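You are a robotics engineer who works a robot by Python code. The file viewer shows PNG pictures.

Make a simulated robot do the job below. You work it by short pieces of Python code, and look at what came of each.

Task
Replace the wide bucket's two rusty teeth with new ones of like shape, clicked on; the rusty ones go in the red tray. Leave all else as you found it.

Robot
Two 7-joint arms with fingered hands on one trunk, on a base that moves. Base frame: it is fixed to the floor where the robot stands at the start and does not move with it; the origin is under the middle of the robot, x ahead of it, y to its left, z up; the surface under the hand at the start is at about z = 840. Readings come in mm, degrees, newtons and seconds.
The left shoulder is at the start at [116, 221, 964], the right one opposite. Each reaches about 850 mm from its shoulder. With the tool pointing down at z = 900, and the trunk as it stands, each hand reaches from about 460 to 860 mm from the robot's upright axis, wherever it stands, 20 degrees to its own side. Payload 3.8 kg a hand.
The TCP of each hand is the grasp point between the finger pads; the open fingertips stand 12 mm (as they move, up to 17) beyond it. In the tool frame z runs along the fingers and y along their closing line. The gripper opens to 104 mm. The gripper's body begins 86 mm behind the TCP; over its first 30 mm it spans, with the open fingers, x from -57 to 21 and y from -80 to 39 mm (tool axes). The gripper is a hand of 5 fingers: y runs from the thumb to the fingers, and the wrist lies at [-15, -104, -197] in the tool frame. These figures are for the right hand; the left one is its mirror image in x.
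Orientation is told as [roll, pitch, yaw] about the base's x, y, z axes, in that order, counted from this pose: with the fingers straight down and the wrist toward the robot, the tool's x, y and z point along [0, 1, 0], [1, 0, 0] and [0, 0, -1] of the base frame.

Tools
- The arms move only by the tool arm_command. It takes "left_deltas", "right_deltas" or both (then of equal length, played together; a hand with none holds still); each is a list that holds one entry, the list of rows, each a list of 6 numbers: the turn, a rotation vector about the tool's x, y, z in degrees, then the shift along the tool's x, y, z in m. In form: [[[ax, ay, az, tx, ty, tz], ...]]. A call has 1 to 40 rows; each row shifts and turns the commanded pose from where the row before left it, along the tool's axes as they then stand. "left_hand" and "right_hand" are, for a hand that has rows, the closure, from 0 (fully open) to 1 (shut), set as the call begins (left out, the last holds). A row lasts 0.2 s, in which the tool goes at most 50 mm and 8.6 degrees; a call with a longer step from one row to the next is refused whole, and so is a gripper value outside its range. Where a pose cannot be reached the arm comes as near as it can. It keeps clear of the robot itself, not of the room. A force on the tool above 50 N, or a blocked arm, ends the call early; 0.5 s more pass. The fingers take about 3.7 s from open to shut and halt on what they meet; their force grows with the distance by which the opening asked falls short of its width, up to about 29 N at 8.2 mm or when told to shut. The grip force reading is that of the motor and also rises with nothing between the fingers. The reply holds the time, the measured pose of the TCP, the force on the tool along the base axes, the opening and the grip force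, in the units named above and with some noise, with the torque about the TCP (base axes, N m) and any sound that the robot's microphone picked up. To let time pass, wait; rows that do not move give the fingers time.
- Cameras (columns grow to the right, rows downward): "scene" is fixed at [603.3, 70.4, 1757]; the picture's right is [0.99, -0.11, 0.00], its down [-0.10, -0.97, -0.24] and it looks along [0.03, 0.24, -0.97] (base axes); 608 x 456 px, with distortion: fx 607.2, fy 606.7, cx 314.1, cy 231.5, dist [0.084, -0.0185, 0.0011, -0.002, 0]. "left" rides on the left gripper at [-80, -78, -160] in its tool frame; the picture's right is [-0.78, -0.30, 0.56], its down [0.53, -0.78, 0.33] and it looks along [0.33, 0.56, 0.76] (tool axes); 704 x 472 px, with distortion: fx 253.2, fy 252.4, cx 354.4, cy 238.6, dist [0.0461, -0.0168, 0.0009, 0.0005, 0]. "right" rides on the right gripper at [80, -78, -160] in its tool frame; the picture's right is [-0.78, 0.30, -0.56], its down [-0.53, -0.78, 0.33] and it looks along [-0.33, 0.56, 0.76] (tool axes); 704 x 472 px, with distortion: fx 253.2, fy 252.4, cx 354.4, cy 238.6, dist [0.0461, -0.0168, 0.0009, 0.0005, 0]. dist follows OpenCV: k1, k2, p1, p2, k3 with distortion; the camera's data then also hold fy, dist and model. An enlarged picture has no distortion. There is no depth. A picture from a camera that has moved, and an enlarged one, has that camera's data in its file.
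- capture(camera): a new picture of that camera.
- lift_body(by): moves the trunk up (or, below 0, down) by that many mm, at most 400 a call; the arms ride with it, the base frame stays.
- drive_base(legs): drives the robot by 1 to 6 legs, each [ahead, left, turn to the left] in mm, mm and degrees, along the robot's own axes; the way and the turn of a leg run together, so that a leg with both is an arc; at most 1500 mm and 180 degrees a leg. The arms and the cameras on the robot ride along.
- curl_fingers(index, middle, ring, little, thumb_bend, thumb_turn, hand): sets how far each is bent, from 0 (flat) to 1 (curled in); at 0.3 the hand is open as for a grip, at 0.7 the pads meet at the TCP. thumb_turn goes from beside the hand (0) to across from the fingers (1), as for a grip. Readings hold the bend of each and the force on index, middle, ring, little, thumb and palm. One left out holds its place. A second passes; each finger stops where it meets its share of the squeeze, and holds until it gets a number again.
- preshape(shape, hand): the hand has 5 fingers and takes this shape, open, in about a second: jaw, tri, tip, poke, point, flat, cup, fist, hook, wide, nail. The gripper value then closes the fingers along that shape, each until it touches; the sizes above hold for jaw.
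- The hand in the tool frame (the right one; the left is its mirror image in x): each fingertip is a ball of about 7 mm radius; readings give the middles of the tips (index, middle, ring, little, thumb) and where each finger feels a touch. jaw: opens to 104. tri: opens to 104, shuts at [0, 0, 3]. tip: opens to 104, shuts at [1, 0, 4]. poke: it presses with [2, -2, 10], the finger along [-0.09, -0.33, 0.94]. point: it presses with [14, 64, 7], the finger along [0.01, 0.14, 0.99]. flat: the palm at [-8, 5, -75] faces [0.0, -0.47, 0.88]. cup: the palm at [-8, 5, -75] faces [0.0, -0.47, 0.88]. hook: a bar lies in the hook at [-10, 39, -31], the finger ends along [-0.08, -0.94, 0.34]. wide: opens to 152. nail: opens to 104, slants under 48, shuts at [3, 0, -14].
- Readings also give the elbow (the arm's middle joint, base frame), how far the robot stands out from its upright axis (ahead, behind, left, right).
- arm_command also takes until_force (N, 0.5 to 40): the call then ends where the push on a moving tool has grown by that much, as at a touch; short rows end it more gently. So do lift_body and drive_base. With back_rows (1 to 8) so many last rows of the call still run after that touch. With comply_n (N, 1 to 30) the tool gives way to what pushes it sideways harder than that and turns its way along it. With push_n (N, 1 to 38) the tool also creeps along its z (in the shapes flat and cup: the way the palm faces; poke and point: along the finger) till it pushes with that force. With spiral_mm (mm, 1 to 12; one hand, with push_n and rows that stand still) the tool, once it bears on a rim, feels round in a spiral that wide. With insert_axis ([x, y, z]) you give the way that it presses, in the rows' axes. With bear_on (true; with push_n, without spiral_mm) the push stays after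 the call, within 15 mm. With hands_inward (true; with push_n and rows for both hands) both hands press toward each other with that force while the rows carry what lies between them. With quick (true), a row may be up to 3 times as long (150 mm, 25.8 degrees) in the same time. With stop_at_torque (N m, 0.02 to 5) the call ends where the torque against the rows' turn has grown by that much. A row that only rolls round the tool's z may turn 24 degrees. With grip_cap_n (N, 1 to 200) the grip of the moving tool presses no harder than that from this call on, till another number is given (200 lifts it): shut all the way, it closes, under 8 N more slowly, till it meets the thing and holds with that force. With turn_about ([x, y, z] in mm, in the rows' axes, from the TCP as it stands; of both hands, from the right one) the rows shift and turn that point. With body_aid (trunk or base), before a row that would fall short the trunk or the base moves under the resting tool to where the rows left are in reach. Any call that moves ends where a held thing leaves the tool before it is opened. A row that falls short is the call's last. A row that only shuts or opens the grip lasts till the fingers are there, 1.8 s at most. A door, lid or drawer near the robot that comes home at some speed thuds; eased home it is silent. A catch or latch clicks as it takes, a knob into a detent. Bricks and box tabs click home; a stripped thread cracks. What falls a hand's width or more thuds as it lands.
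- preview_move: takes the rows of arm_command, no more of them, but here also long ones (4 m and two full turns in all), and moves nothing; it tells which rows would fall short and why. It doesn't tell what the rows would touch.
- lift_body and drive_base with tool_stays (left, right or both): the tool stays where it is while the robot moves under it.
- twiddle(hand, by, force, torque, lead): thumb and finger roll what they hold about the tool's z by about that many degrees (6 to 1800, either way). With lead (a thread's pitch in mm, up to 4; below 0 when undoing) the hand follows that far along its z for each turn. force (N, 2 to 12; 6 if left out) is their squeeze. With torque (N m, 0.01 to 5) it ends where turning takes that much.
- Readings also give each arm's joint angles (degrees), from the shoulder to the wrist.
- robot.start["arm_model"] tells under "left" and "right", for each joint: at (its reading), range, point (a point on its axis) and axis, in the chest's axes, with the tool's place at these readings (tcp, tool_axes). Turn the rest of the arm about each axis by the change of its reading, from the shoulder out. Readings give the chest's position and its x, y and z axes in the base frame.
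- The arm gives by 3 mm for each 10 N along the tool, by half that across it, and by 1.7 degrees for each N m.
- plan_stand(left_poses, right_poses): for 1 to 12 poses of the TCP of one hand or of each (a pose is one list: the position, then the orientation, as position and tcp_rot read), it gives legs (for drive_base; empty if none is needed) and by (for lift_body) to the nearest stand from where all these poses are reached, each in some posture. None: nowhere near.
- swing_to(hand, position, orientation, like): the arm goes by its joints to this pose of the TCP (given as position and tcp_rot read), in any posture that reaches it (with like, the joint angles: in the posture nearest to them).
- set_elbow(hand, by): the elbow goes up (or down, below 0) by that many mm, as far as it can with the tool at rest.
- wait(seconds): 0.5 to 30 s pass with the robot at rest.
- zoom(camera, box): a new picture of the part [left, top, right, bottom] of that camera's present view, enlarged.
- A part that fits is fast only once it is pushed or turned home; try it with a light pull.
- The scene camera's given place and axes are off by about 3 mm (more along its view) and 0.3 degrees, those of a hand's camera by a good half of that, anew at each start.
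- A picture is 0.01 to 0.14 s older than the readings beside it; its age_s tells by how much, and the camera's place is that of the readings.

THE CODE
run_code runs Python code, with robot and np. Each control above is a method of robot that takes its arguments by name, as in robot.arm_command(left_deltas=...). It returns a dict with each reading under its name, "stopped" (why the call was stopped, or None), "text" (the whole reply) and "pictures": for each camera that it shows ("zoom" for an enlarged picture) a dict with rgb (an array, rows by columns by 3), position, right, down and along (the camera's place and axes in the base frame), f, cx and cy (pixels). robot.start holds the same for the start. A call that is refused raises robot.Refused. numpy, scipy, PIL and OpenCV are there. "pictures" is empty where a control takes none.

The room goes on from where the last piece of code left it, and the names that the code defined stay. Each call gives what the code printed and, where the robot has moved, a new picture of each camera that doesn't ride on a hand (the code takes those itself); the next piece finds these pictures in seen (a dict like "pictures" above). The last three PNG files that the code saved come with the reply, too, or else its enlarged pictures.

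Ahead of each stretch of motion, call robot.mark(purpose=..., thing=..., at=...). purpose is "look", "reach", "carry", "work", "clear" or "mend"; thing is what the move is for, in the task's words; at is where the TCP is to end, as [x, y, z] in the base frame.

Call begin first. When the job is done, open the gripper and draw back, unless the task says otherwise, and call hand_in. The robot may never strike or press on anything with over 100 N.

Request:
begin()

```text
The code runs in /workdir/runs/start0.
time: 0.0
left_position: [418.3, 291.2, 1103.8]
left_tcp_rot: [-0.1, 0.1, 0.0]
left_contact_force: [-0.9, 0.5, 0.1]
left_moment: [-0.03, -0.01, -0.01]
left_grip_width: 103.6
left_grip_force: 0.1
left_shape: jaw
left_bend: [0.3, 0.3, 0.3, 0.3, 0.3, 0.97]
left_finger forces: [0.0, 0.0, 0.0, 0.0, 0.0, 0.1]
left_fingertips: [[-6.0, 58.6, 3.0], [11.0, 59.8, 4.3], [27.6, 59.7, 0.0], [42.9, 56.8, -19.1], [-0.1, -58.7, 1.7]]
left_joint angles: [145.4, 69.7, -60.0, 111.2, 99.0, -115.2, 43.2]
left_elbow: [216.2, 485.0, 1046.8]
right_position: [565.8, -67.2, 1150.2]
right_tcp_rot: [0.0, 0.0, 0.0]
right_contact_force: [0.2, -0.5, -0.7]
right_moment: [-0.01, -0.02, -0.02]
right_grip_width: 103.6
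right_grip_force: 0.0
right_shape: jaw
right_bend: [0.3, 0.3, 0.3, 0.3, 0.3, 0.97]
right_finger forces: [0.1, 0.0, 0.0, 0.1, 0.0, 0.1]
right_fingertips: [[5.9, 58.8, 2.8], [-10.6, 58.9, 3.7], [-27.6, 59.6, -0.3], [-43.3, 57.3, -18.2], [-0.7, -58.9, 1.8]]
right_joint angles: [141.4, 19.1, -60.4, 73.0, -105.9, 113.3, -131.3]
right_elbow: [354.1, -290.2, 1116.9]
trunk travel left (down, up): [-71.0, 385.0]
robot x, y, heading: [-0.6, 2.1, 0.1]
stands out: [642.0, 316.0, 559.0, 372.0]
chest position: [80.0, -0.6, 979.1]
chest axes: [[0.9265, 0.0, -0.3764], [0.0, 1.0, -0.0001], [0.3764, 0.0001, 0.9265]]
at 0 s; pictures: scene
```

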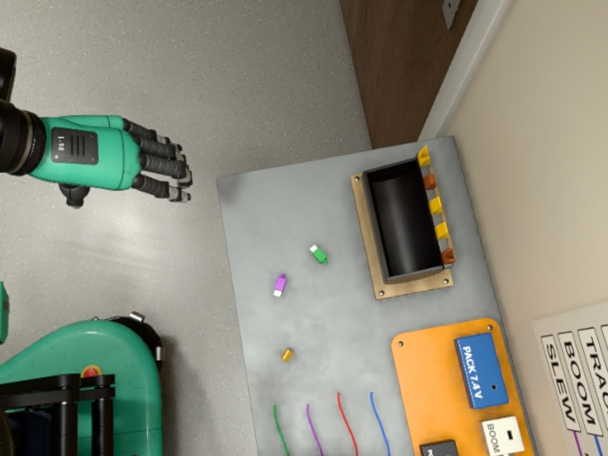

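```python
from PIL import Image
import json
def save(p,name):
    Image.fromarray(np.asarray(p['rgb']).astype(np.uint8)).save(name)
print(robot.start.keys())
r=robot.capture(camera='left'); print(r['text']); save(r['pictures']['left'],'l.png')
r=robot.capture(camera='right'); save(r['pictures']['right'],'r.png')
r=robot.zoom(camera='scene',box=[340,130,480,310]); save(r['pictures']['zoom'],'z.png')
print({k:v for k,v in r['pictures']['zoom'].items() if k!='rgb'})
print(robot.start['arm_model'])
```

```text
dict_keys(['stopped', 'text', 'time', 'left_position', 'left_tcp_rot', 'left_contact_force', 'left_moment', 'left_grip_width', 'left_grip_force', 'left_shape', 'left_bend', 'left_finger forces', 'left_fingertips', 'left_joint angles', 'left_elbow', 'right_position', 'right_tcp_rot', 'right_contact_force', 'right_moment', 'right_grip_width', 'right_grip_force', 'right_shape', 'right_bend', 'right_finger forces', 'right_fingertips', 'right_joint angles', 'right_elbow', 'trunk travel left (down, up)', 'robot x, y, heading', 'stands out', 'chest position', 'chest axes', 'pictures', 'arm_model'])
taken
{'position': array([ 603.3,   70.4, 1757. ]), 'right': array([ 0.9943, -0.1064,  0.    ]), 'down': array([-0.1034, -0.9661, -0.2364]), 'along': array([ 0.0252,  0.2351, -0.9717]), 'f': 1534.3, 'cx': 62.5, 'cy': 256.1, 'age_s': 0.037}
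{'left': {'at': [145.42, 69.68, -59.98, 111.21, 98.98, -115.17, 43.22], 'range': [[-66.0, 170.0], [-23.0, 147.0], [-147.0, 147.0], [2.0, 144.0], [-164.0, 164.0], [-115.0, 115.0], [-172.0, 172.0]], 'point': [[39.6, 152.0, 0.2], [39.6, 221.0, 0.2], [56.8, 303.2, 25.2], [98.5, 486.0, 111.9], [101.7, 443.6, 212.3], [96.0, 305.4, 387.2], [143.1, 305.4, 359.0]], 'axis': [[0.0, -1.0, -0.0001], [-0.8235, -0.0001, 0.5673], [-0.197, -0.9378, -0.286], [0.9792, -0.1737, -0.1048], [0.026, 0.6197, -0.7844], [-0.3516, -0.7289, -0.5874], [-0.858, -0.0001, 0.5136]], 'slides': [False, False, False, False, False, False, False], 'tcp': [266.9, 290.4, 243.7], 'tool_axes': [[-0.0002, 1.0, -0.0001], [0.9266, 0.0002, 0.3761], [0.3761, 0.0, -0.9266]]}, 'right': {'at': [141.45, 19.11, -60.41, 73.05, -105.92, 113.29, -131.26], 'range': [[-66.0, 170.0], [-23.0, 147.0], [-147.0, 147.0], [2.0, 144.0], [-164.0, 164.0], [-115.0, 115.0], [-172.0, 172.0]], 'point': [[39.6, -152.2, 0.1], [39.6, -221.2, 0.1], [91.1, -249.9, 64.9], [205.3, -292.5, 231.7], [220.8, -236.4, 323.9], [214.5, -82.4, 485.1], [261.7, -82.4, 456.9]], 'axis': [[0.0, -1.0, -0.0001], [0.7823, 0.0001, -0.6229], [0.5886, -0.3274, 0.7391], [-0.7809, -0.4667, 0.4151], [-0.0283, 0.6904, 0.7229], [-0.3859, 0.6596, -0.6451], [0.8582, 0.0, -0.5133]], 'slides': [False, False, False, False, False, False, False], 'tcp': [385.5, -67.4, 341.7], 'tool_axes': [[0.0, 1.0, 0.0001], [0.9264, 0.0, 0.3765], [0.3765, 0.0001, -0.9264]]}}
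at 0 s; pictures: l.png, r.png, z.png
```

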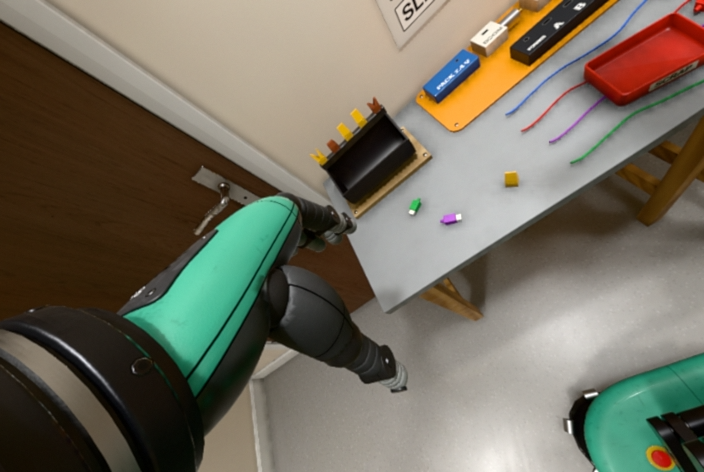

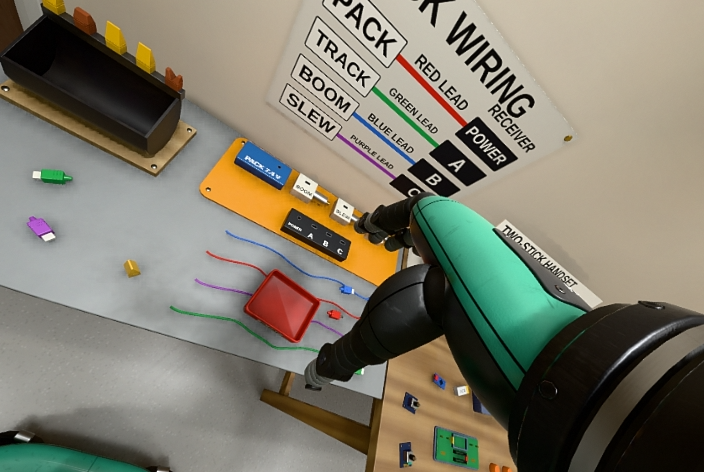

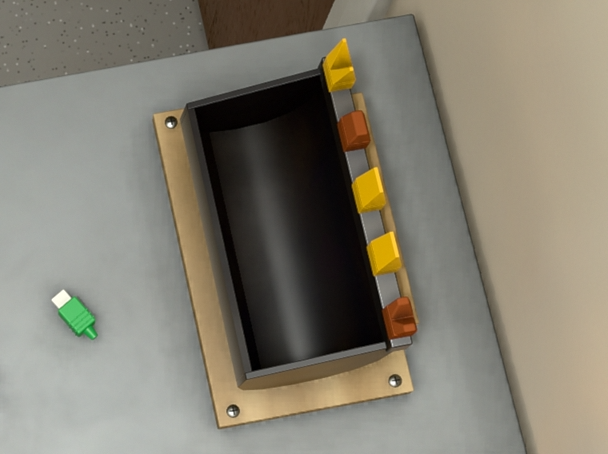

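```python
def zoom(cam,box,name):
    r=robot.zoom(camera=cam,box=box); p=r['pictures']['zoom']; save(p,name); return p
z1=zoom('right',[20,0,220,134],'z1.png')
z2=zoom('right',[360,320,560,472],'z2.png')
z3=zoom('right',[200,220,420,400],'z3.png')
```

```text
at 0 s; pictures: z1.png, z2.png, z3.png
```

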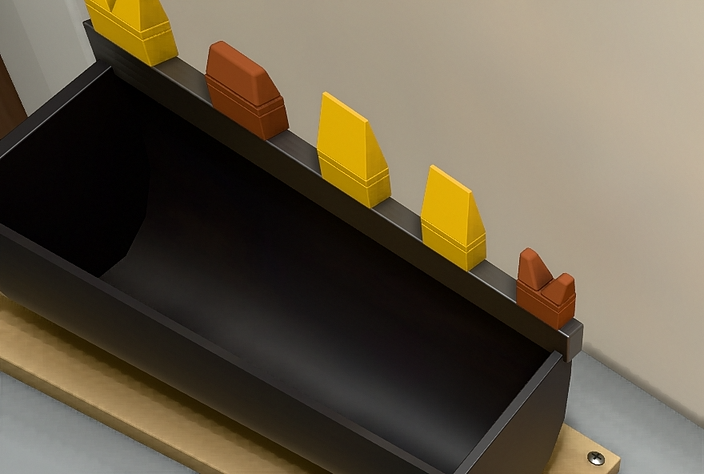

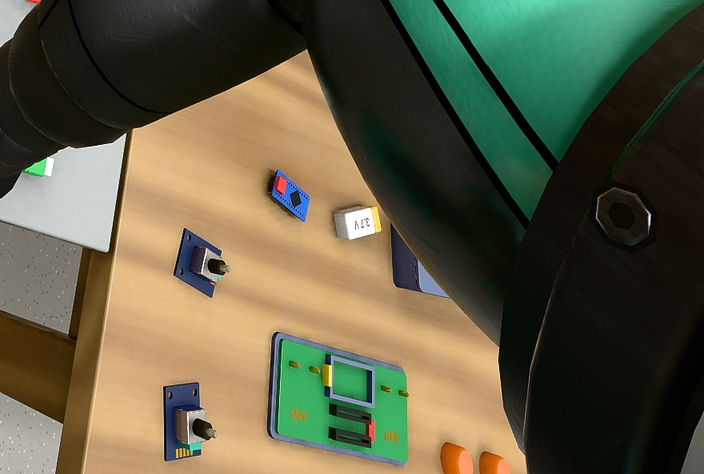

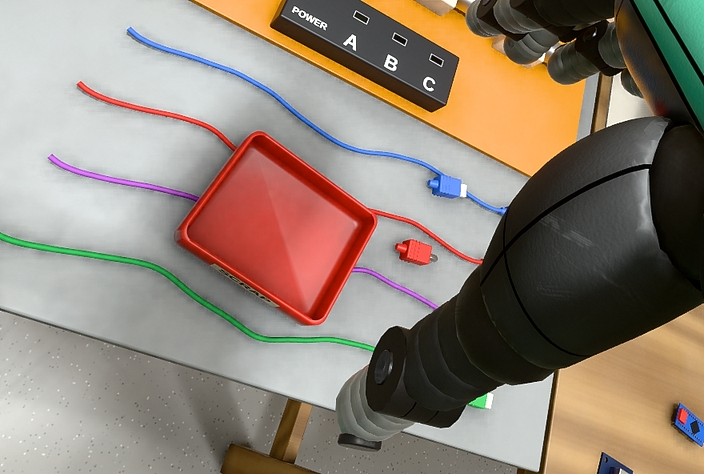

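```python
z1=zoom('right',[102,248,162,288],'z1.png')
z2=zoom('left',[482,159,542,199],'z2.png')
z3=zoom('scene',[257,332,317,377],'z3.png')
```

```text
at 0 s; pictures: z1.png, z2.png, z3.png
```

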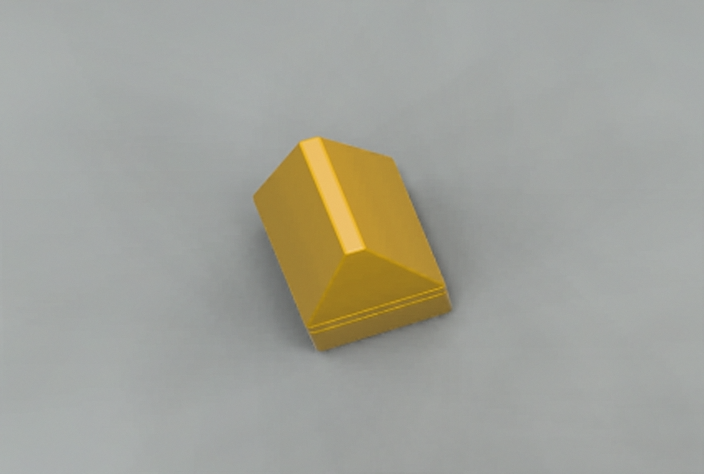

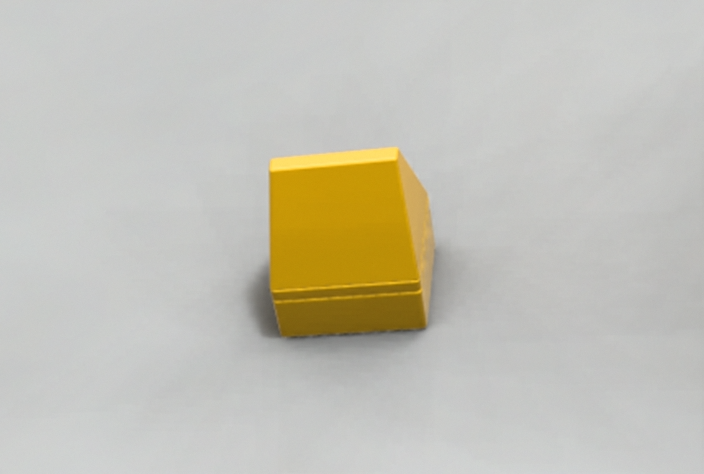

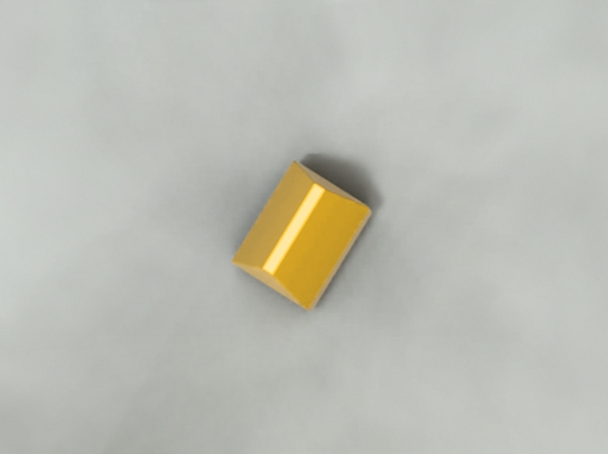

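```python
z1=zoom('left',[480,0,704,150],'z1.png')
z2=zoom('left',[290,80,470,230],'z2.png')
z3=zoom('right',[400,150,704,472],'z3.png')
```

```text
at 0 s; pictures: z1.png, z2.png, z3.png
```

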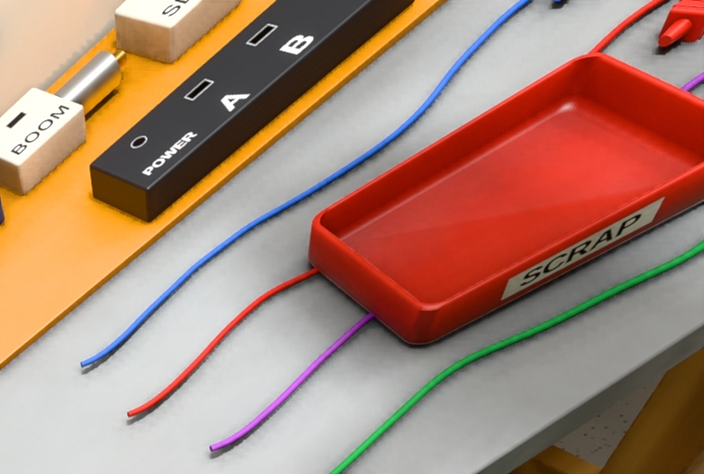

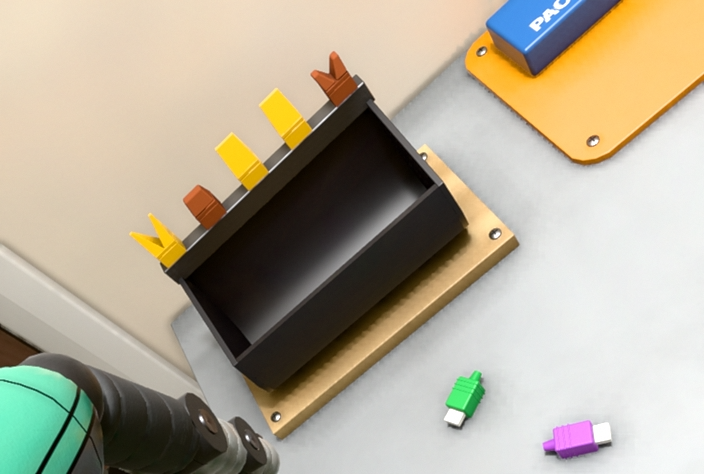

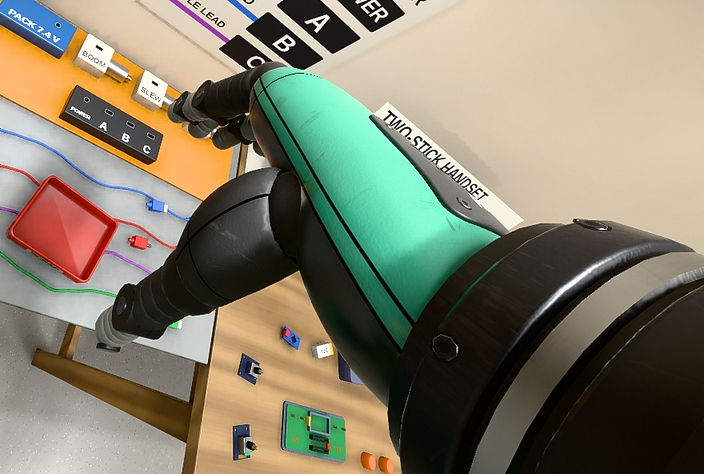

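```python
import cv2
from scipy.spatial.transform import Rotation as Rot
def cap(cam):
    return robot.capture(camera=cam)['pictures'][cam]
S0=cap('scene');L0=cap('left');R0=cap('right')
for p in (S0,L0,R0): print({k:v for k,v in p.items() if k!='rgb'})
def KD(p):
    K=np.array([[p['f'],0,p['cx']],[0,p.get('fy',p['f']),p['cy']],[0,0,1.]])
    D=np.array(p.get('dist',[0,0,0,0,0]),float)
    return K,D
def Rc(p):
    R=np.array([p['right'],p['down'],p['along']],float)
    u,s,vt=np.linalg.svd(R); return u@vt
def proj(p,X):
    X=np.atleast_2d(np.array(X,float)); K,D=KD(p)
    c=(X-p['position'])@Rc(p).T
    uv,_=cv2.projectPoints(c.reshape(-1,1,3),np.zeros(3),np.zeros(3),K,D)
    return uv.reshape(-1,2)
def ray(p,uv):
    K,D=KD(p)
    n=cv2.undistortPoints(np.array(uv,float).reshape(-1,1,2),K,D).reshape(2)
    d=Rc(p).T@np.array([n[0],n[1],1]); return np.array(p['position'],float),d/np.linalg.norm(d)
def onz(p,uv,z):
    o,d=ray(p,uv); return o+d*(z-o[2])/d[2]
def tri(*obs):
    A=np.zeros((3,3));b=np.zeros(3);rs=[]
    for p,uv in obs:
        o,d=ray(p,uv);M=np.eye(3)-np.outer(d,d);A+=M;b+=M@o;rs.append((o,M))
    X=np.linalg.solve(A,b)
    return X,[round(float(np.linalg.norm(M@(X-o))),2) for o,M in rs]
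def top(p,z,x0,x1,y0,y1,s=1.):
    # rows: x decreasing; cols: y decreasing
    xs=np.arange(x1,x0,-s);ys=np.arange(y1,y0,-s)
    X,Y=np.meshgrid(xs,ys,indexing='ij')
    P=np.stack([X,Y,np.full_like(X,z)],-1).reshape(-1,3)
    c=(P-p['position'])@Rc(p).T
    uv=proj(p,P)
    bad=(c[:,2]<=1)|(np.hypot(c[:,0],c[:,1])/np.maximum(c[:,2],1e-6)>1.75)
    uv[bad]=-100
    uv=uv.reshape(X.shape+(2,)).astype(np.float32)
    return cv2.remap(np.asarray(p['rgb']).astype(np.uint8),uv[...,0],uv[...,1],cv2.INTER_LINEAR)
print(tri((S0,(288,354)),(L0,(511,178)),(R0,(131,268))))
print(tri((S0,(280,285)),(L0,(451,219)),(R0,(40,229))))
for p,n in ((S0,'a'),(L0,'b'),(R0,'c')):
    Image.fromarray(top(p,840,200,1100,-1000,600,1.5)).save(n+'.png')
```

```text
{'position': array([ 603.3,   70.4, 1757. ]), 'right': array([ 0.9943, -0.1064,  0.    ]), 'down': array([-0.1034, -0.9661, -0.2364]), 'along': array([ 0.0252,  0.2351, -0.9717]), 'f': 607.2, 'cx': 314.1, 'cy': 231.5, 'fy': 606.7, 'dist': array([ 0.084 , -0.0185,  0.0011, -0.002 ,  0.    ]), 'model': 'radial', 'age_s': 0.037}
{'position': array([ 340.8,  210.9, 1264.3]), 'right': array([-0.2978, -0.7757, -0.5563]), 'down': array([-0.776 ,  0.5363, -0.3322]), 'along': array([ 0.5561,  0.3328, -0.7616]), 'f': 253.2, 'cx': 354.4, 'cy': 238.6, 'fy': 252.4, 'dist': array([ 0.0461, -0.0168,  0.0009,  0.0005,  0.    ]), 'model': 'radial', 'age_s': 0.04}
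{'position': array([ 488.4,   12.4, 1310.8]), 'right': array([ 0.2953, -0.7769,  0.5562]), 'down': array([-0.7771, -0.5339, -0.3332]), 'along': array([ 0.5558, -0.3338, -0.7614]), 'f': 253.2, 'cx': 354.4, 'cy': 238.6, 'fy': 252.4, 'dist': array([ 0.0461, -0.0168,  0.0009,  0.0005,  0.    ]), 'model': 'radial', 'age_s': 0.048}
(array([566.02737429, 108.48659379, 856.00575825]), [4.14, 4.3, 2.44])
(array([564.16166705, 212.76281985, 848.05329012]), [2.85, 3.54, 2.89])
at 0 s; pictures: a.png, b.png, c.png
```

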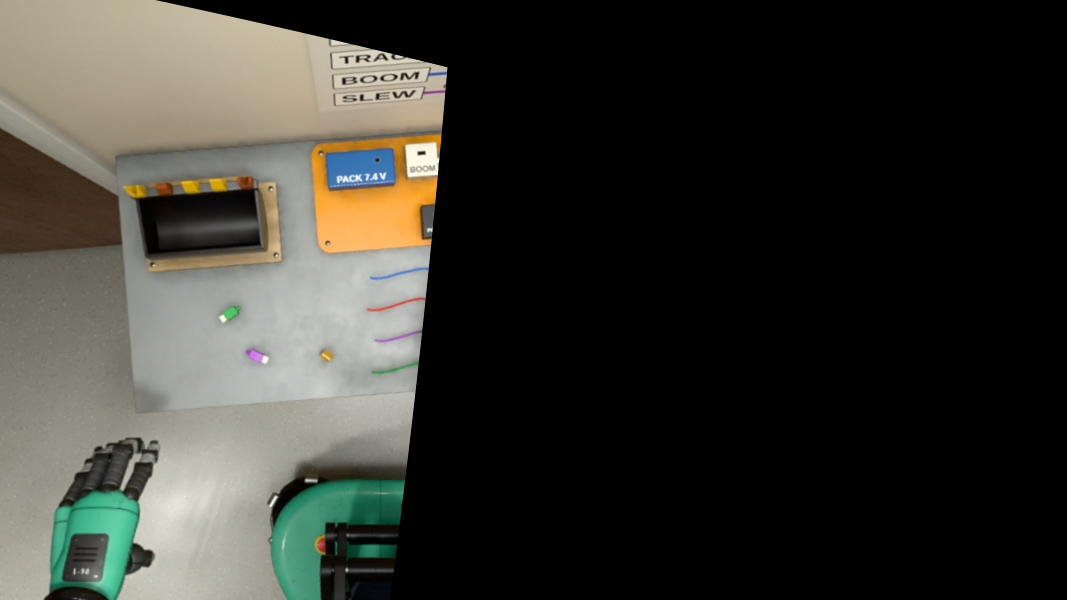

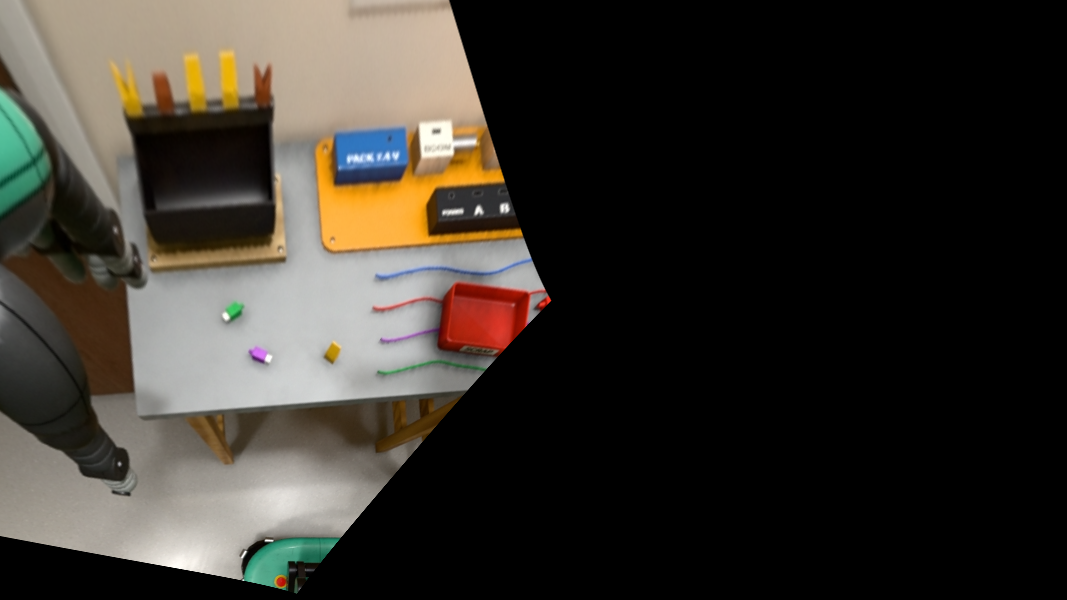

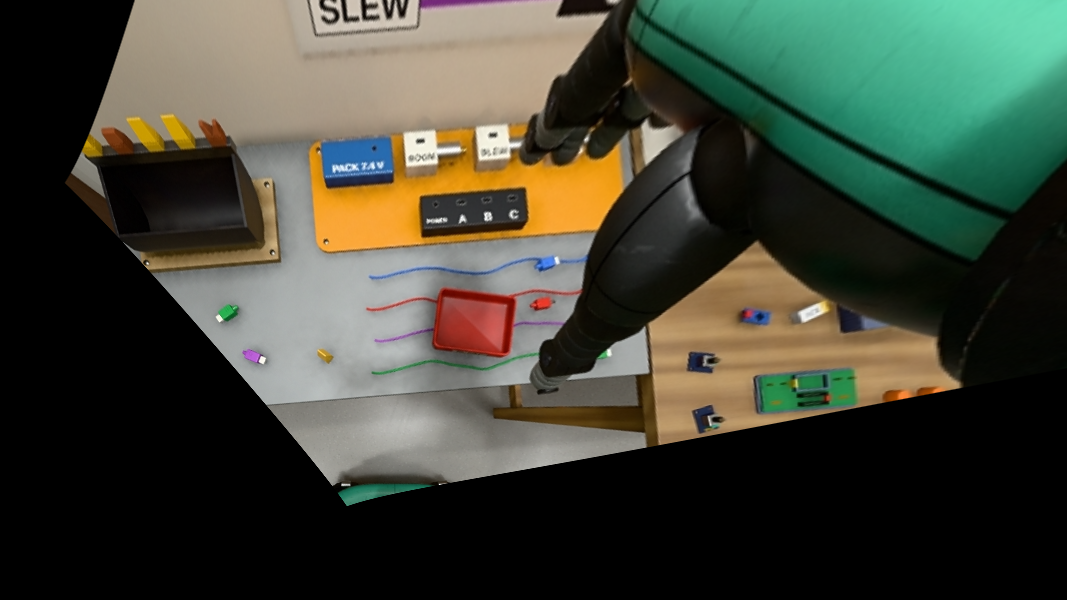

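```python
z1=zoom('right',[190,120,410,290],'z1.png')
z2=zoom('scene',[370,300,578,456],'z2.png')
z3=zoom('scene',[340,130,480,310],'z3.png')
a=np.asarray(z3['rgb']).astype(float)/255
Image.fromarray((a**0.45*255).astype(np.uint8)).save('z3.png')
```

```text
at 0 s; pictures: z1.png, z2.png, z3.png
```

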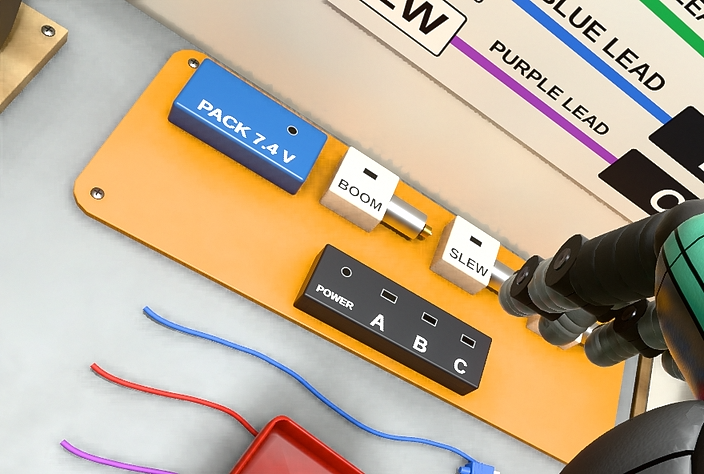

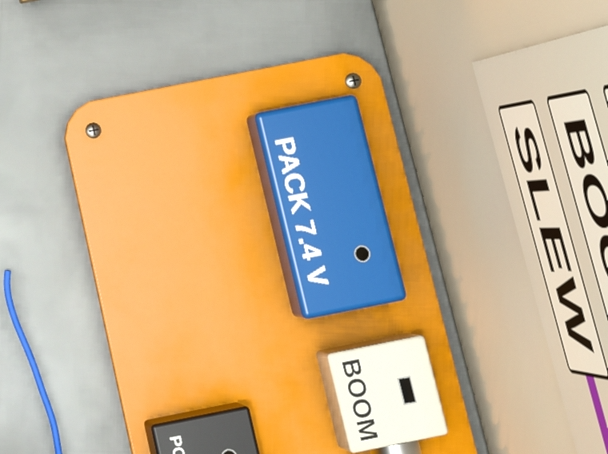

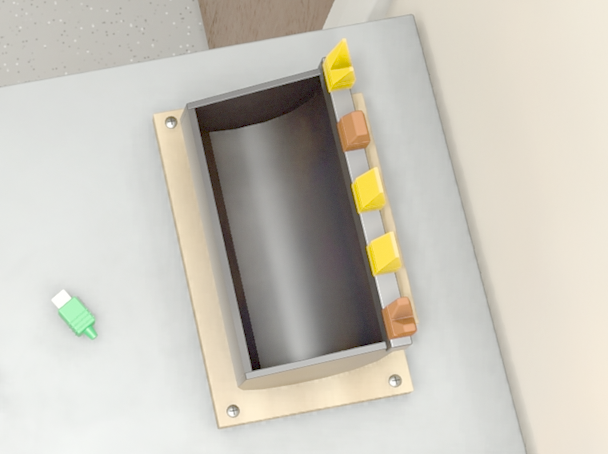

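```python
def zc(cam,u,v,w,name):
    W,H=(608,456) if cam=='scene' else (704,472)
    h=w*H/W
    l=min(max(u-w/2,0),W-w);t=min(max(v-h/2,0),H-h)
    return zoom(cam,[int(round(l)),int(round(t)),int(round(l+w)),int(round(t+h))],name)
sA=zc('scene',440,235,100,'z1.png')
lA=zc('left',348,132,117,'z2.png')
rA=zc('right',140,60,117,'z3.png')
```

```text
at 0 s; pictures: z1.png, z2.png, z3.png
```

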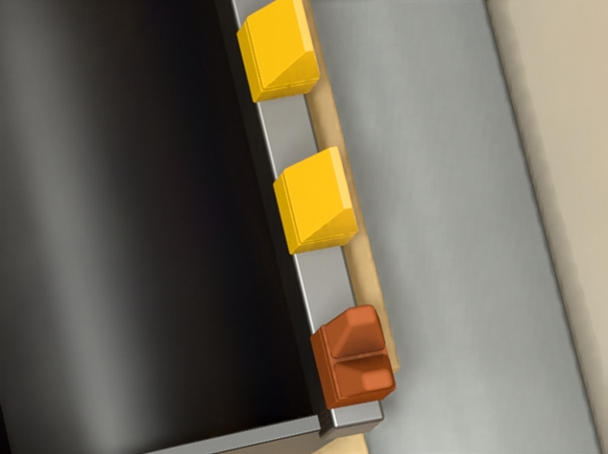

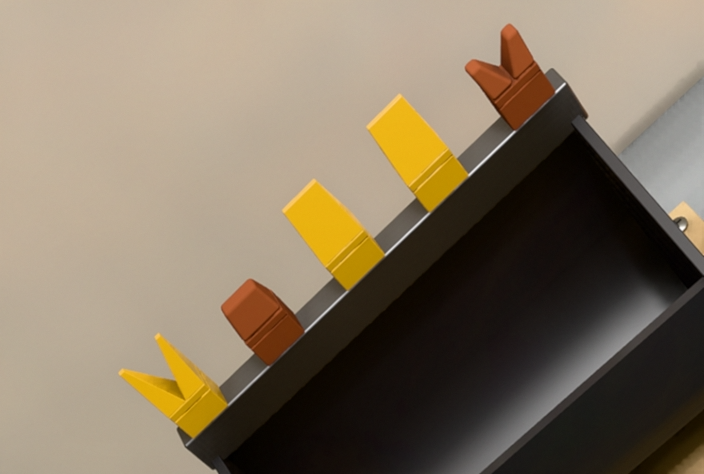

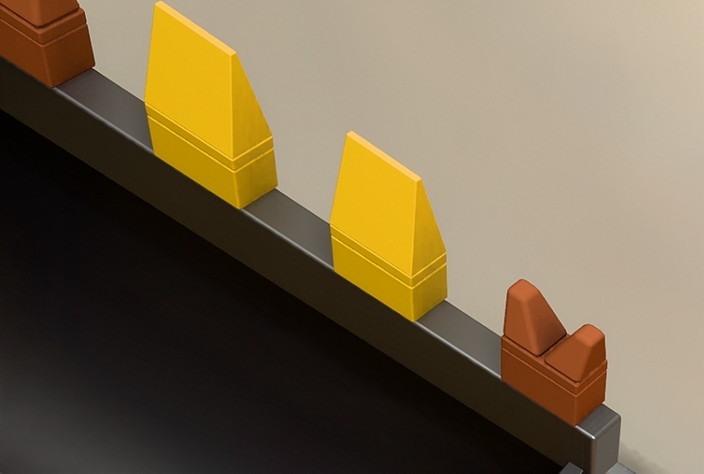

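```python
sB=zc('scene',430,180,100,'z1.png')
rB=zc('right',85,40,117,'z3.png')
```

```text
at 0 s; pictures: z1.png, z3.png
```

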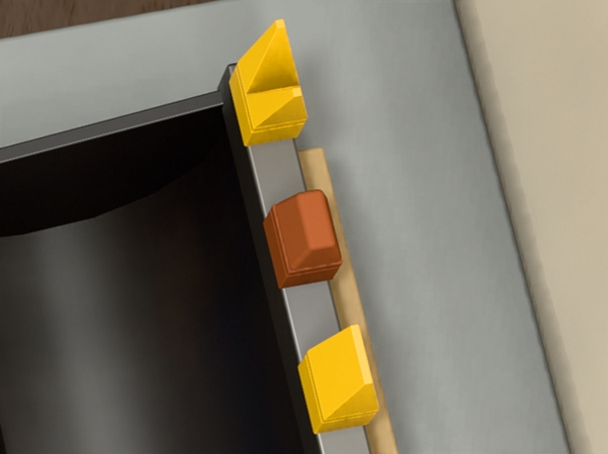

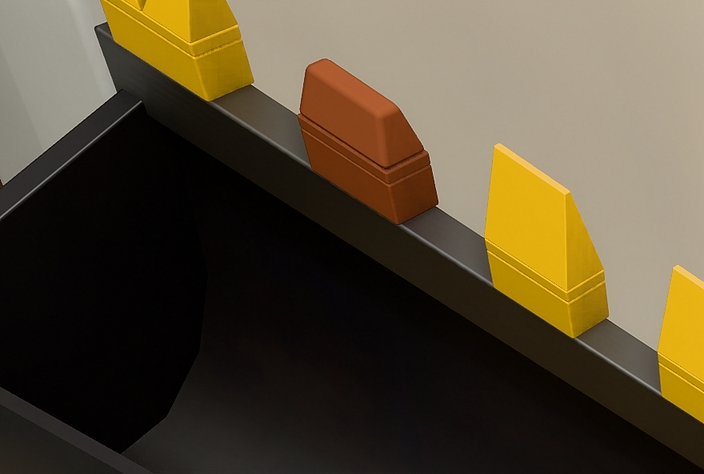

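```python
np.set_printoptions(precision=2,suppress=True,linewidth=150)
F={
't4 top r':[(sA,(344,208)),(lA,(399,96)),(rA,(417,180))],
't4 top l':[(sA,(333,148)),(lA,(368,128)),(rA,(351,132))],
't4 bfr':[(sA,(293,254)),(lA,(467,176)),(rA,(415,321))],
't4 bfl':[(lA,(430,212)),(rA,(333,267))],
't4 bbr':[(sA,(348,243)),(rA,(447,298))],
't3 top r':[(sA,(309,52)),(lA,(314,180)),(rA,(235,53))],
't3 top l':[(sB,(355,325)),(lA,(284,211)),(rB,(498,145))],
't3 bfr':[(sA,(255,102)),(lA,(384,255)),(rA,(241,209))],
't2 bfr':[(sB,(282,288)),(lA,(304,331)),(rB,(399,224))],
't1 bfr':[(sB,(246,146)),(lA,(227,404)),(rB,(208,101))],
't5 bfr':[(sA,(331,408)),(lA,(555,93)),(rA,(577,425))],
}
for k,o in F.items():
    print(k,*tri(*o), '| LR', *(tri(*o[-2:])))
print('table corners', onz(S0,(217,177),840), onz(S0,(453,136),840), onz(S0,(257,455),840), onz(S0,(535,455),840))
print('tray', [tri((L0,a),(R0,b)) for a,b in [((586,66),(273,269)),((617,99),(245,310)),((675,13),(321,298))]])
```

```text
t4 top r [794.84 239.04 981.12] [0.98, 2.07, 1.87] | LR [790.94 237.84 983.78] [1.54, 1.54]
t4 top l [794.57 252.47 980.72] [1.08, 2.53, 2.23] | LR [790.27 250.99 983.65] [1.95, 1.95]
t4 bfr [790.27 237.35 946.6 ] [1.12, 2.36, 2.16] | LR [785.94 236.06 949.92] [1.78, 1.78]
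t4 bfl [783.02 251.9  951.4 ] [2.25, 2.25] | LR [783.02 251.9  951.4 ] [2.25, 2.25]
t4 bbr [803.41 239.82 946.11] [1.33, 1.33] | LR [803.41 239.82 946.11] [1.33, 1.33]
t3 top r [792.8  274.61 980.84] [1.05, 2.07, 2.15] | LR [788.97 273.31 983.45] [1.71, 1.71]
t3 top l [791.89 288.41 980.52] [1.25, 2.55, 2.35] | LR [786.94 286.33 983.9 ] [1.86, 1.86]
t3 bfr [787.07 273.05 946.83] [1.17, 2.29, 2.2] | LR [782.69 271.43 950.2 ] [1.73, 1.73]
t2 bfr [784.51 309.01 946.67] [1.39, 2.27, 2.45] | LR [779.57 306.87 950.46] [1.71, 1.71]
t1 bfr [781.17 344.62 947.07] [1.49, 2.09, 2.51] | LR [776.28 342.22 950.83] [1.64, 1.64]
t5 bfr [793.28 201.47 946.5 ] [1.2, 2.81, 2.1] | LR [788.83 200.27 949.91] [2.02, 2.02]
table corners [483.68 397.05 840.  ] [866.1  425.81 840.  ] [512.71 -21.85 840.  ] [900.94 -61.18 840.  ]
tray [(array([649.76, -56.39, 873.16]), [3.78, 3.78]), (array([576.81, -48.7 , 862.09]), [1.51, 1.51]), (array([ 645.69, -165.49,  865.45]), [7.12, 7.12])]
at 0 s; pictures: none, as the robot has not moved
```

```python
R00=np.array([[0,1,0],[1,0,0],[0,0,-1.]]).T
def Rof(rpy): return Rot.from_euler('xyz',rpy,degrees=True).as_matrix()@R00
def rpyof(R): return Rot.from_matrix(R@R00.T).as_euler('xyz',degrees=True)
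state={'r':robot.start}
def pose(h,r=None):
    r=r or state['r']
    return np.array(r[h+'_position'],float),Rof(r[h+'_tcp_rot'])
def rows_from(p0,R0_,poses):
    rows=[];p,R=p0,R0_
    for q,Q in poses:
        rows.append(list(np.degrees(Rot.from_matrix(R.T@Q).as_rotvec()))+list(R.T@(q-p)/1000))
        p,R=q,Q
    return [[float(x) for x in r] for r in rows]
from scipy.spatial.transform import Slerp
from scipy.ndimage import gaussian_filter1d
def path(p0,R0_,wps,v=35.,w=6.5,blend=0.6):
    # wps: list of (pos,rpy[,v]); rounded corners, eased ends
    P=[p0];Rs=[R0_];T=[0]
    for wp in wps:
        q=np.array(wp[0],float);Q=Rof(wp[1]) if np.shape(wp[1])==(3,) else wp[1]
        vv=wp[2] if len(wp)>2 else v
        t=max(np.linalg.norm(q-P[-1])/vv,np.degrees(Rot.from_matrix(Rs[-1].T@Q).magnitude())/w,1e-3)
        P.append(q);Rs.append(Q);T.append(T[-1]+t)
    T=np.array(T);P=np.array(P)
    pad=1.5*blend
    n=int(np.ceil(T[-1]+2*pad)); n=max(n,1)
    sub=20
    ts=np.linspace(-pad,T[-1]+pad,n*sub+1)
    tc=np.clip(ts,0,T[-1])
    X=np.stack([np.interp(tc,T,P[:,i]) for i in range(3)],1)
    q=Slerp(T,Rot.from_matrix(np.array(Rs)))(tc).as_quat()
    for i in range(1,len(q)):
        if q[i]@q[i-1]<0:q[i]*=-1
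    if blend>0:
        X=gaussian_filter1d(X,blend*sub,axis=0,mode='nearest',truncate=1.5)
        q=gaussian_filter1d(q,blend*sub,axis=0,mode='nearest',truncate=1.5)
    out=[(X[i*sub],Rot.from_quat(q[i*sub]).as_matrix()) for i in range(1,n+1)]
    out[-1]=(P[-1],Rs[-1])
    return out
def brief(r,h):
    print('t',r['time'],'stopped',r['stopped'])
    for k in ('position','tcp_rot','contact_force','moment','grip_width','grip_force','finger forces','fingertips','joint angles','elbow'):
        print(' ',h,k,np.array(r[h+'_'+k]).tolist())
    known={'stopped','text','time','pictures','trunk travel left (down, up)','stands out','chest axes'}
    for k in r:
        if k in known: continue
        if k.startswith(('left_','right_')) and k.split('_',1)[1] in ('position','tcp_rot','contact_force','moment','grip_width','grip_force','finger forces','fingertips','joint angles','elbow','shape','bend'): continue
        print(' ',k,r[k])
def plan(h,wps,start=None,**kw):
    p,R=start or pose(h)
    return rows_from(p,R,path(p,R,wps,**kw))
def prev(h,wps,**kw):
    rows=plan(h,wps,**kw)
    r=robot.preview_move(**{h+'_deltas':[rows]}); print(len(rows),'rows:',r['text']); return r
def go(h,wps,grip=None,v=35.,w=6.5,blend=0.6,start=None,quiet=False,**kw):
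    rows=plan(h,wps,start=start,v=v,w=w,blend=blend)
    a={h+'_deltas':[rows]}
    if grip is not None:a[h+'_hand']=grip
    r=robot.arm_command(**a,**kw); state['r']=r
    if not quiet: brief(r,h)
    return r
prev('right',[([520,-400,1150],[0,0,-30])])
prev('left',[([790,318,1050],[0,0,5]),([790,318,958],[0,0,5])])
prev('left',[([799,210,1050],[0,0,5]),([799,210,958],[0,0,5]),([799,210,1010],[0,0,5])])
prev('left',[([615,-100,1000],[0,0,-20]),([615,-100,865],[0,0,-20])])
```

```text
12 rows: every row is in reach
right fingertips at the last pose, as now bent (base frame): [[572.0, -424.0, 1147.0], [565.0, -439.0, 1146.0], [556.0, -454.0, 1150.0], [547.0, -466.0, 1169.0], [468.0, -370.0, 1148.0]]
16 rows: left hand would fall short: row 12 (row 12: the arm is stretched; short by 13.0 mm and 0.0 degrees; another posture of the arm reaches the last pose; with body_aid the robot looks for a place from which the rows are in reach)
left fingertips at the last pose, as now bent (base frame): [[849.0, 317.0, 956.0], [848.0, 334.0, 955.0], [848.0, 351.0, 959.0], [843.0, 365.0, 978.0], [732.0, 312.0, 957.0]]
18 rows: left hand would fall short: row 13 (row 13: the arm is stretched; short by 26.0 mm and 0.0 degrees; no clear posture reaches the last pose from here; it does with the base 100.0 mm ahead and 0.0 to the left; it does with the tool turned by [1.0, -15.0, 0.0] degrees about the base axes; with body_aid the robot looks for a place from which the rows are in reach)
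left fingertips at the last pose, as now bent (base frame): [[858.0, 209.0, 1008.0], [857.0, 226.0, 1007.0], [857.0, 243.0, 1011.0], [852.0, 257.0, 1030.0], [740.0, 204.0, 1009.0]]
19 rows: left hand would fall short: row 13, 14, 15 (row 13: the arm would meet the other arm; short by 16.0 mm and 1.0 degrees; another posture of the arm reaches the last pose; with body_aid the robot looks for a place from which the rows are in reach)
left fingertips at the last pose, as now bent (base frame): [[668.0, -126.0, 862.0], [675.0, -110.0, 861.0], [682.0, -95.0, 865.0], [684.0, -80.0, 884.0], [560.0, -80.0, 863.0]]
at 0 s; pictures: scene
```

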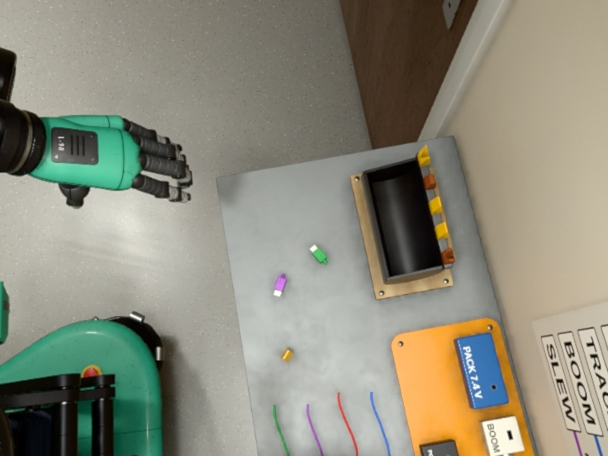

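```python
robot.mark(purpose='look',thing='new twin-point tooth',at=[500,-380,1150])
r=go('right',[([500,-380,1150],[0,0,-30])])
R1=cap('right');save(R1,'r.png')
Image.fromarray(top(R1,840,100,1100,-1200,400,1.5)).save('c.png')
```

```text
t 2.7 stopped None
  right position [499.7, -377.8, 1150.1]
  right tcp_rot [-0.2, -0.1, -30.0]
  right contact_force [-1.2, 0.9, -0.3]
  right moment [-0.01, 0.01, 0.01]
  right grip_width 103.6
  right grip_force 0.1
  right finger forces [0.1, 0.0, 0.0, 0.0, 0.1, 0.0]
  right fingertips [[5.9, 58.8, 2.8], [-10.6, 58.9, 3.7], [-27.6, 59.6, -0.3], [-43.3, 57.3, -18.2], [-0.7, -58.9, 1.8]]
  right joint angles [165.3, 60.2, -90.1, 86.9, -97.8, 115.3, -133.5]
  right elbow [219.0, -461.2, 1097.9]
  right joints allow a turn about the tool's z of [0.0, -40.0]
  robot x, y, heading [-0.6, 2.1, 0.1]
  chest position [78.4, -0.5, 980.2]
at 3 s; pictures: scene, r.png, c.png
```

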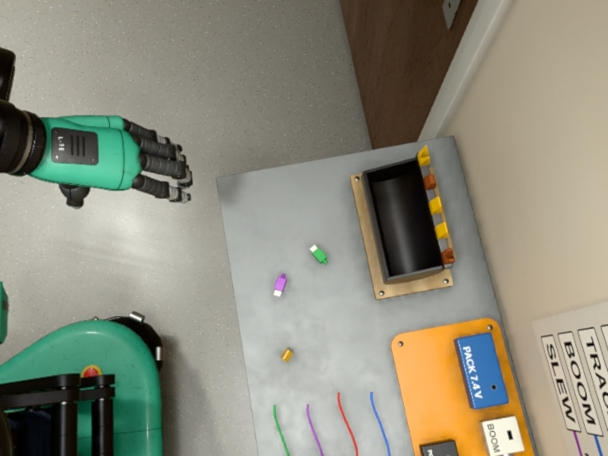

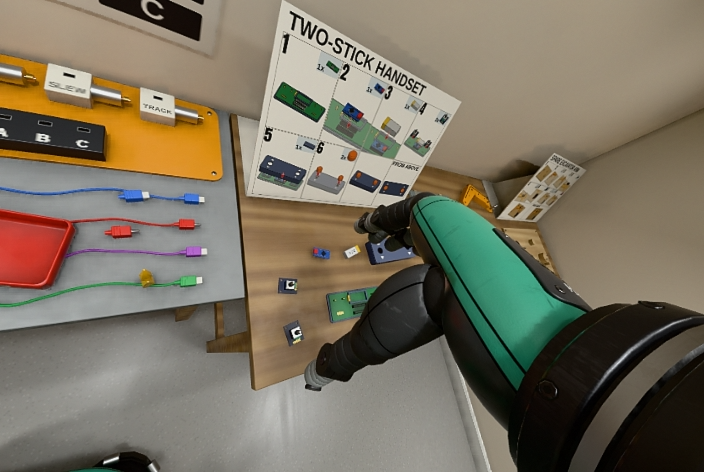

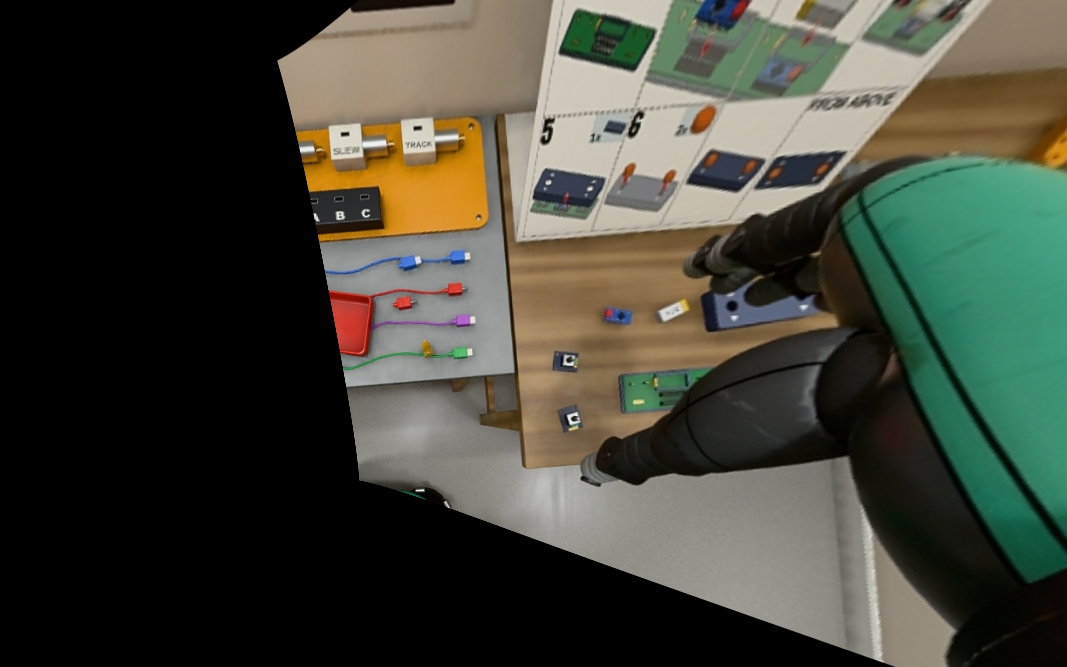

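```python
rT=zc('right',146,277,60,'z1.png')
z=zc('right',520,210,160,'z2.png')
z=zc('right',110,250,230,'z3.png')
print(onz(R1,(146,281),845))
```

```text
[ 571.39 -240.57  845.  ]
at 3 s; pictures: z1.png, z2.png, z3.png
```

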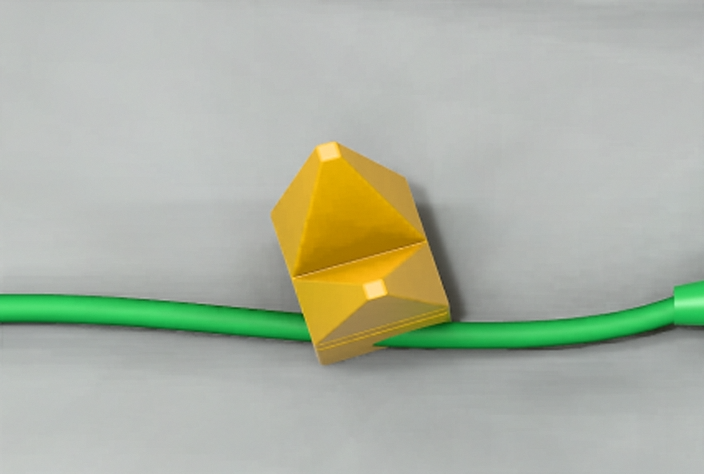

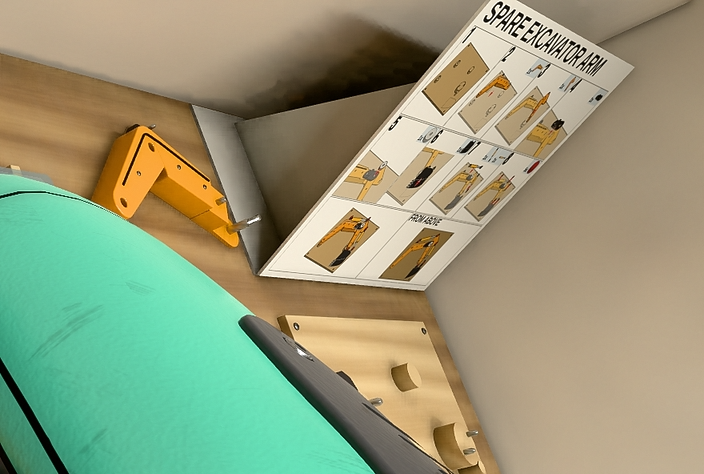

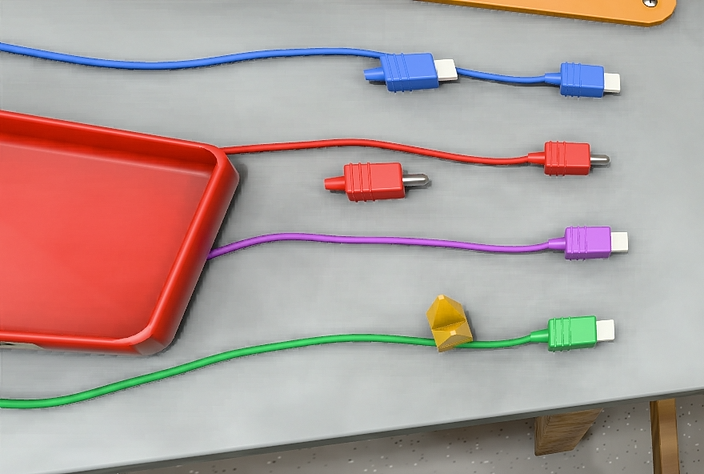

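```python
# table height from features seen in both right-camera pictures
print('red plug',tri((R0,(335,314)),(R1,(120,232))))
print('board screw',tri((S0,(401,344)),(L0,(455,125)),(R0,(209,190))))
a=onz(rT,(329,151),874);b=onz(rT,(374,289),874);print('twin tips',a,b,(a+b)/2,np.linalg.norm(a-b),np.degrees(np.arctan2(*(a-b)[1::-1])))
for z in (851,853,855):
    c=np.array([onz(rT,u,z) for u in [(272,215),(407,177),(449,307),(315,345)]]);print(z,c.mean(0),np.linalg.norm(c-np.roll(c,1,0),axis=1))
print(onz(rT,(323,365),840),c[3])
sC=zoom('scene',[257,332,317,377],'z3.png')
a=onz(sC,(270,272),874);b=onz(sC,(318,186),874);print('chisel',a,b,(a+b)/2,np.linalg.norm(a-b),np.degrees(np.arctan2(*(b-a)[1::-1])))
c=np.array([onz(sC,u,853) for u in [(295,161),(371,209),(309,310),(233,262)]]);print(c.mean(0),np.linalg.norm(c-np.roll(c,1,0),axis=1))
# heights along front right edge of tooth 4 from the right camera
def height_on(p,uv,xy):
    o,d=ray(p,uv);t=(np.array(xy)-o[:2])@d[:2]/(d[:2]@d[:2]);return o+t*d
b=onz(rA,(415,321),946.6)
for uv in [(412,289),(412,286),(411,278)]: print(height_on(rA,uv,b[:2])-b)
b=onz(rB,(399,224),946.6)
for uv in [(391,185),(388,172)]: print(height_on(rB,uv,b[:2])-b)
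print('rusty top',height_on(rB,(385,108),b[:2]+[6,3])-b)
print('tray',[onz(R0,u,865) for u in [(273,269),(245,310),(298,343),(321,298)]])
poses=[[799,210,958,0,0,5],[799,210,1010,0,0,5],[790,318,958,0,0,5],[790,318,1010,0,0,5],[615,-110,865,0,0,-40],[572,-240,852,0,0,-72],[566,108,852,0,0,-35]]
r=robot.plan_stand(left_poses=poses);print(r['text'])
```

```text
red plug (array([ 640.5 , -206.61,  854.07]), [0.75, 0.75])
board screw (array([734.93, 107.09, 846.46]), [1.16, 1.38, 1.0])
twin tips [ 580.53 -238.89  874.  ] [ 564.45 -244.43  874.  ] [ 572.49 -241.66  874.  ] 17.004537139465544 19.008705590017094
851 [ 572.75 -241.63  851.  ] [16.63 13.13 16.98 12.97]
853 [ 572.31 -241.75  853.  ] [16.56 13.07 16.91 12.91]
855 [ 571.88 -241.87  855.  ] [16.48 13.01 16.83 12.85]
[ 562.37 -238.5   840.  ] [ 561.9  -238.51  855.  ]
chisel [563.49 103.61 874.  ] [571.31 114.67 874.  ] [567.4  109.14 874.  ] 13.548924771148156 54.724978670308786
[567.6  109.04 853.  ] [16.71 12.92 16.68 12.87]
[-0.15  0.2   8.99]
[-0.14  0.18  9.83]
[-0.2   0.27 12.  ]
[ 0.14 -0.14  9.68]
[ 0.15 -0.14 12.8 ]
rusty top [ 6.06  2.94 23.19]
tray [array([656.06, -55.52, 865.  ]), array([575.04, -49.21, 865.  ]), array([ 563.72, -154.01,  865.  ]), array([ 651.93, -161.91,  865.  ])]
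legs: [[150.0, 0.0, 0.0]]
by: 100.0
at 3 s; pictures: scene, z3.png
```

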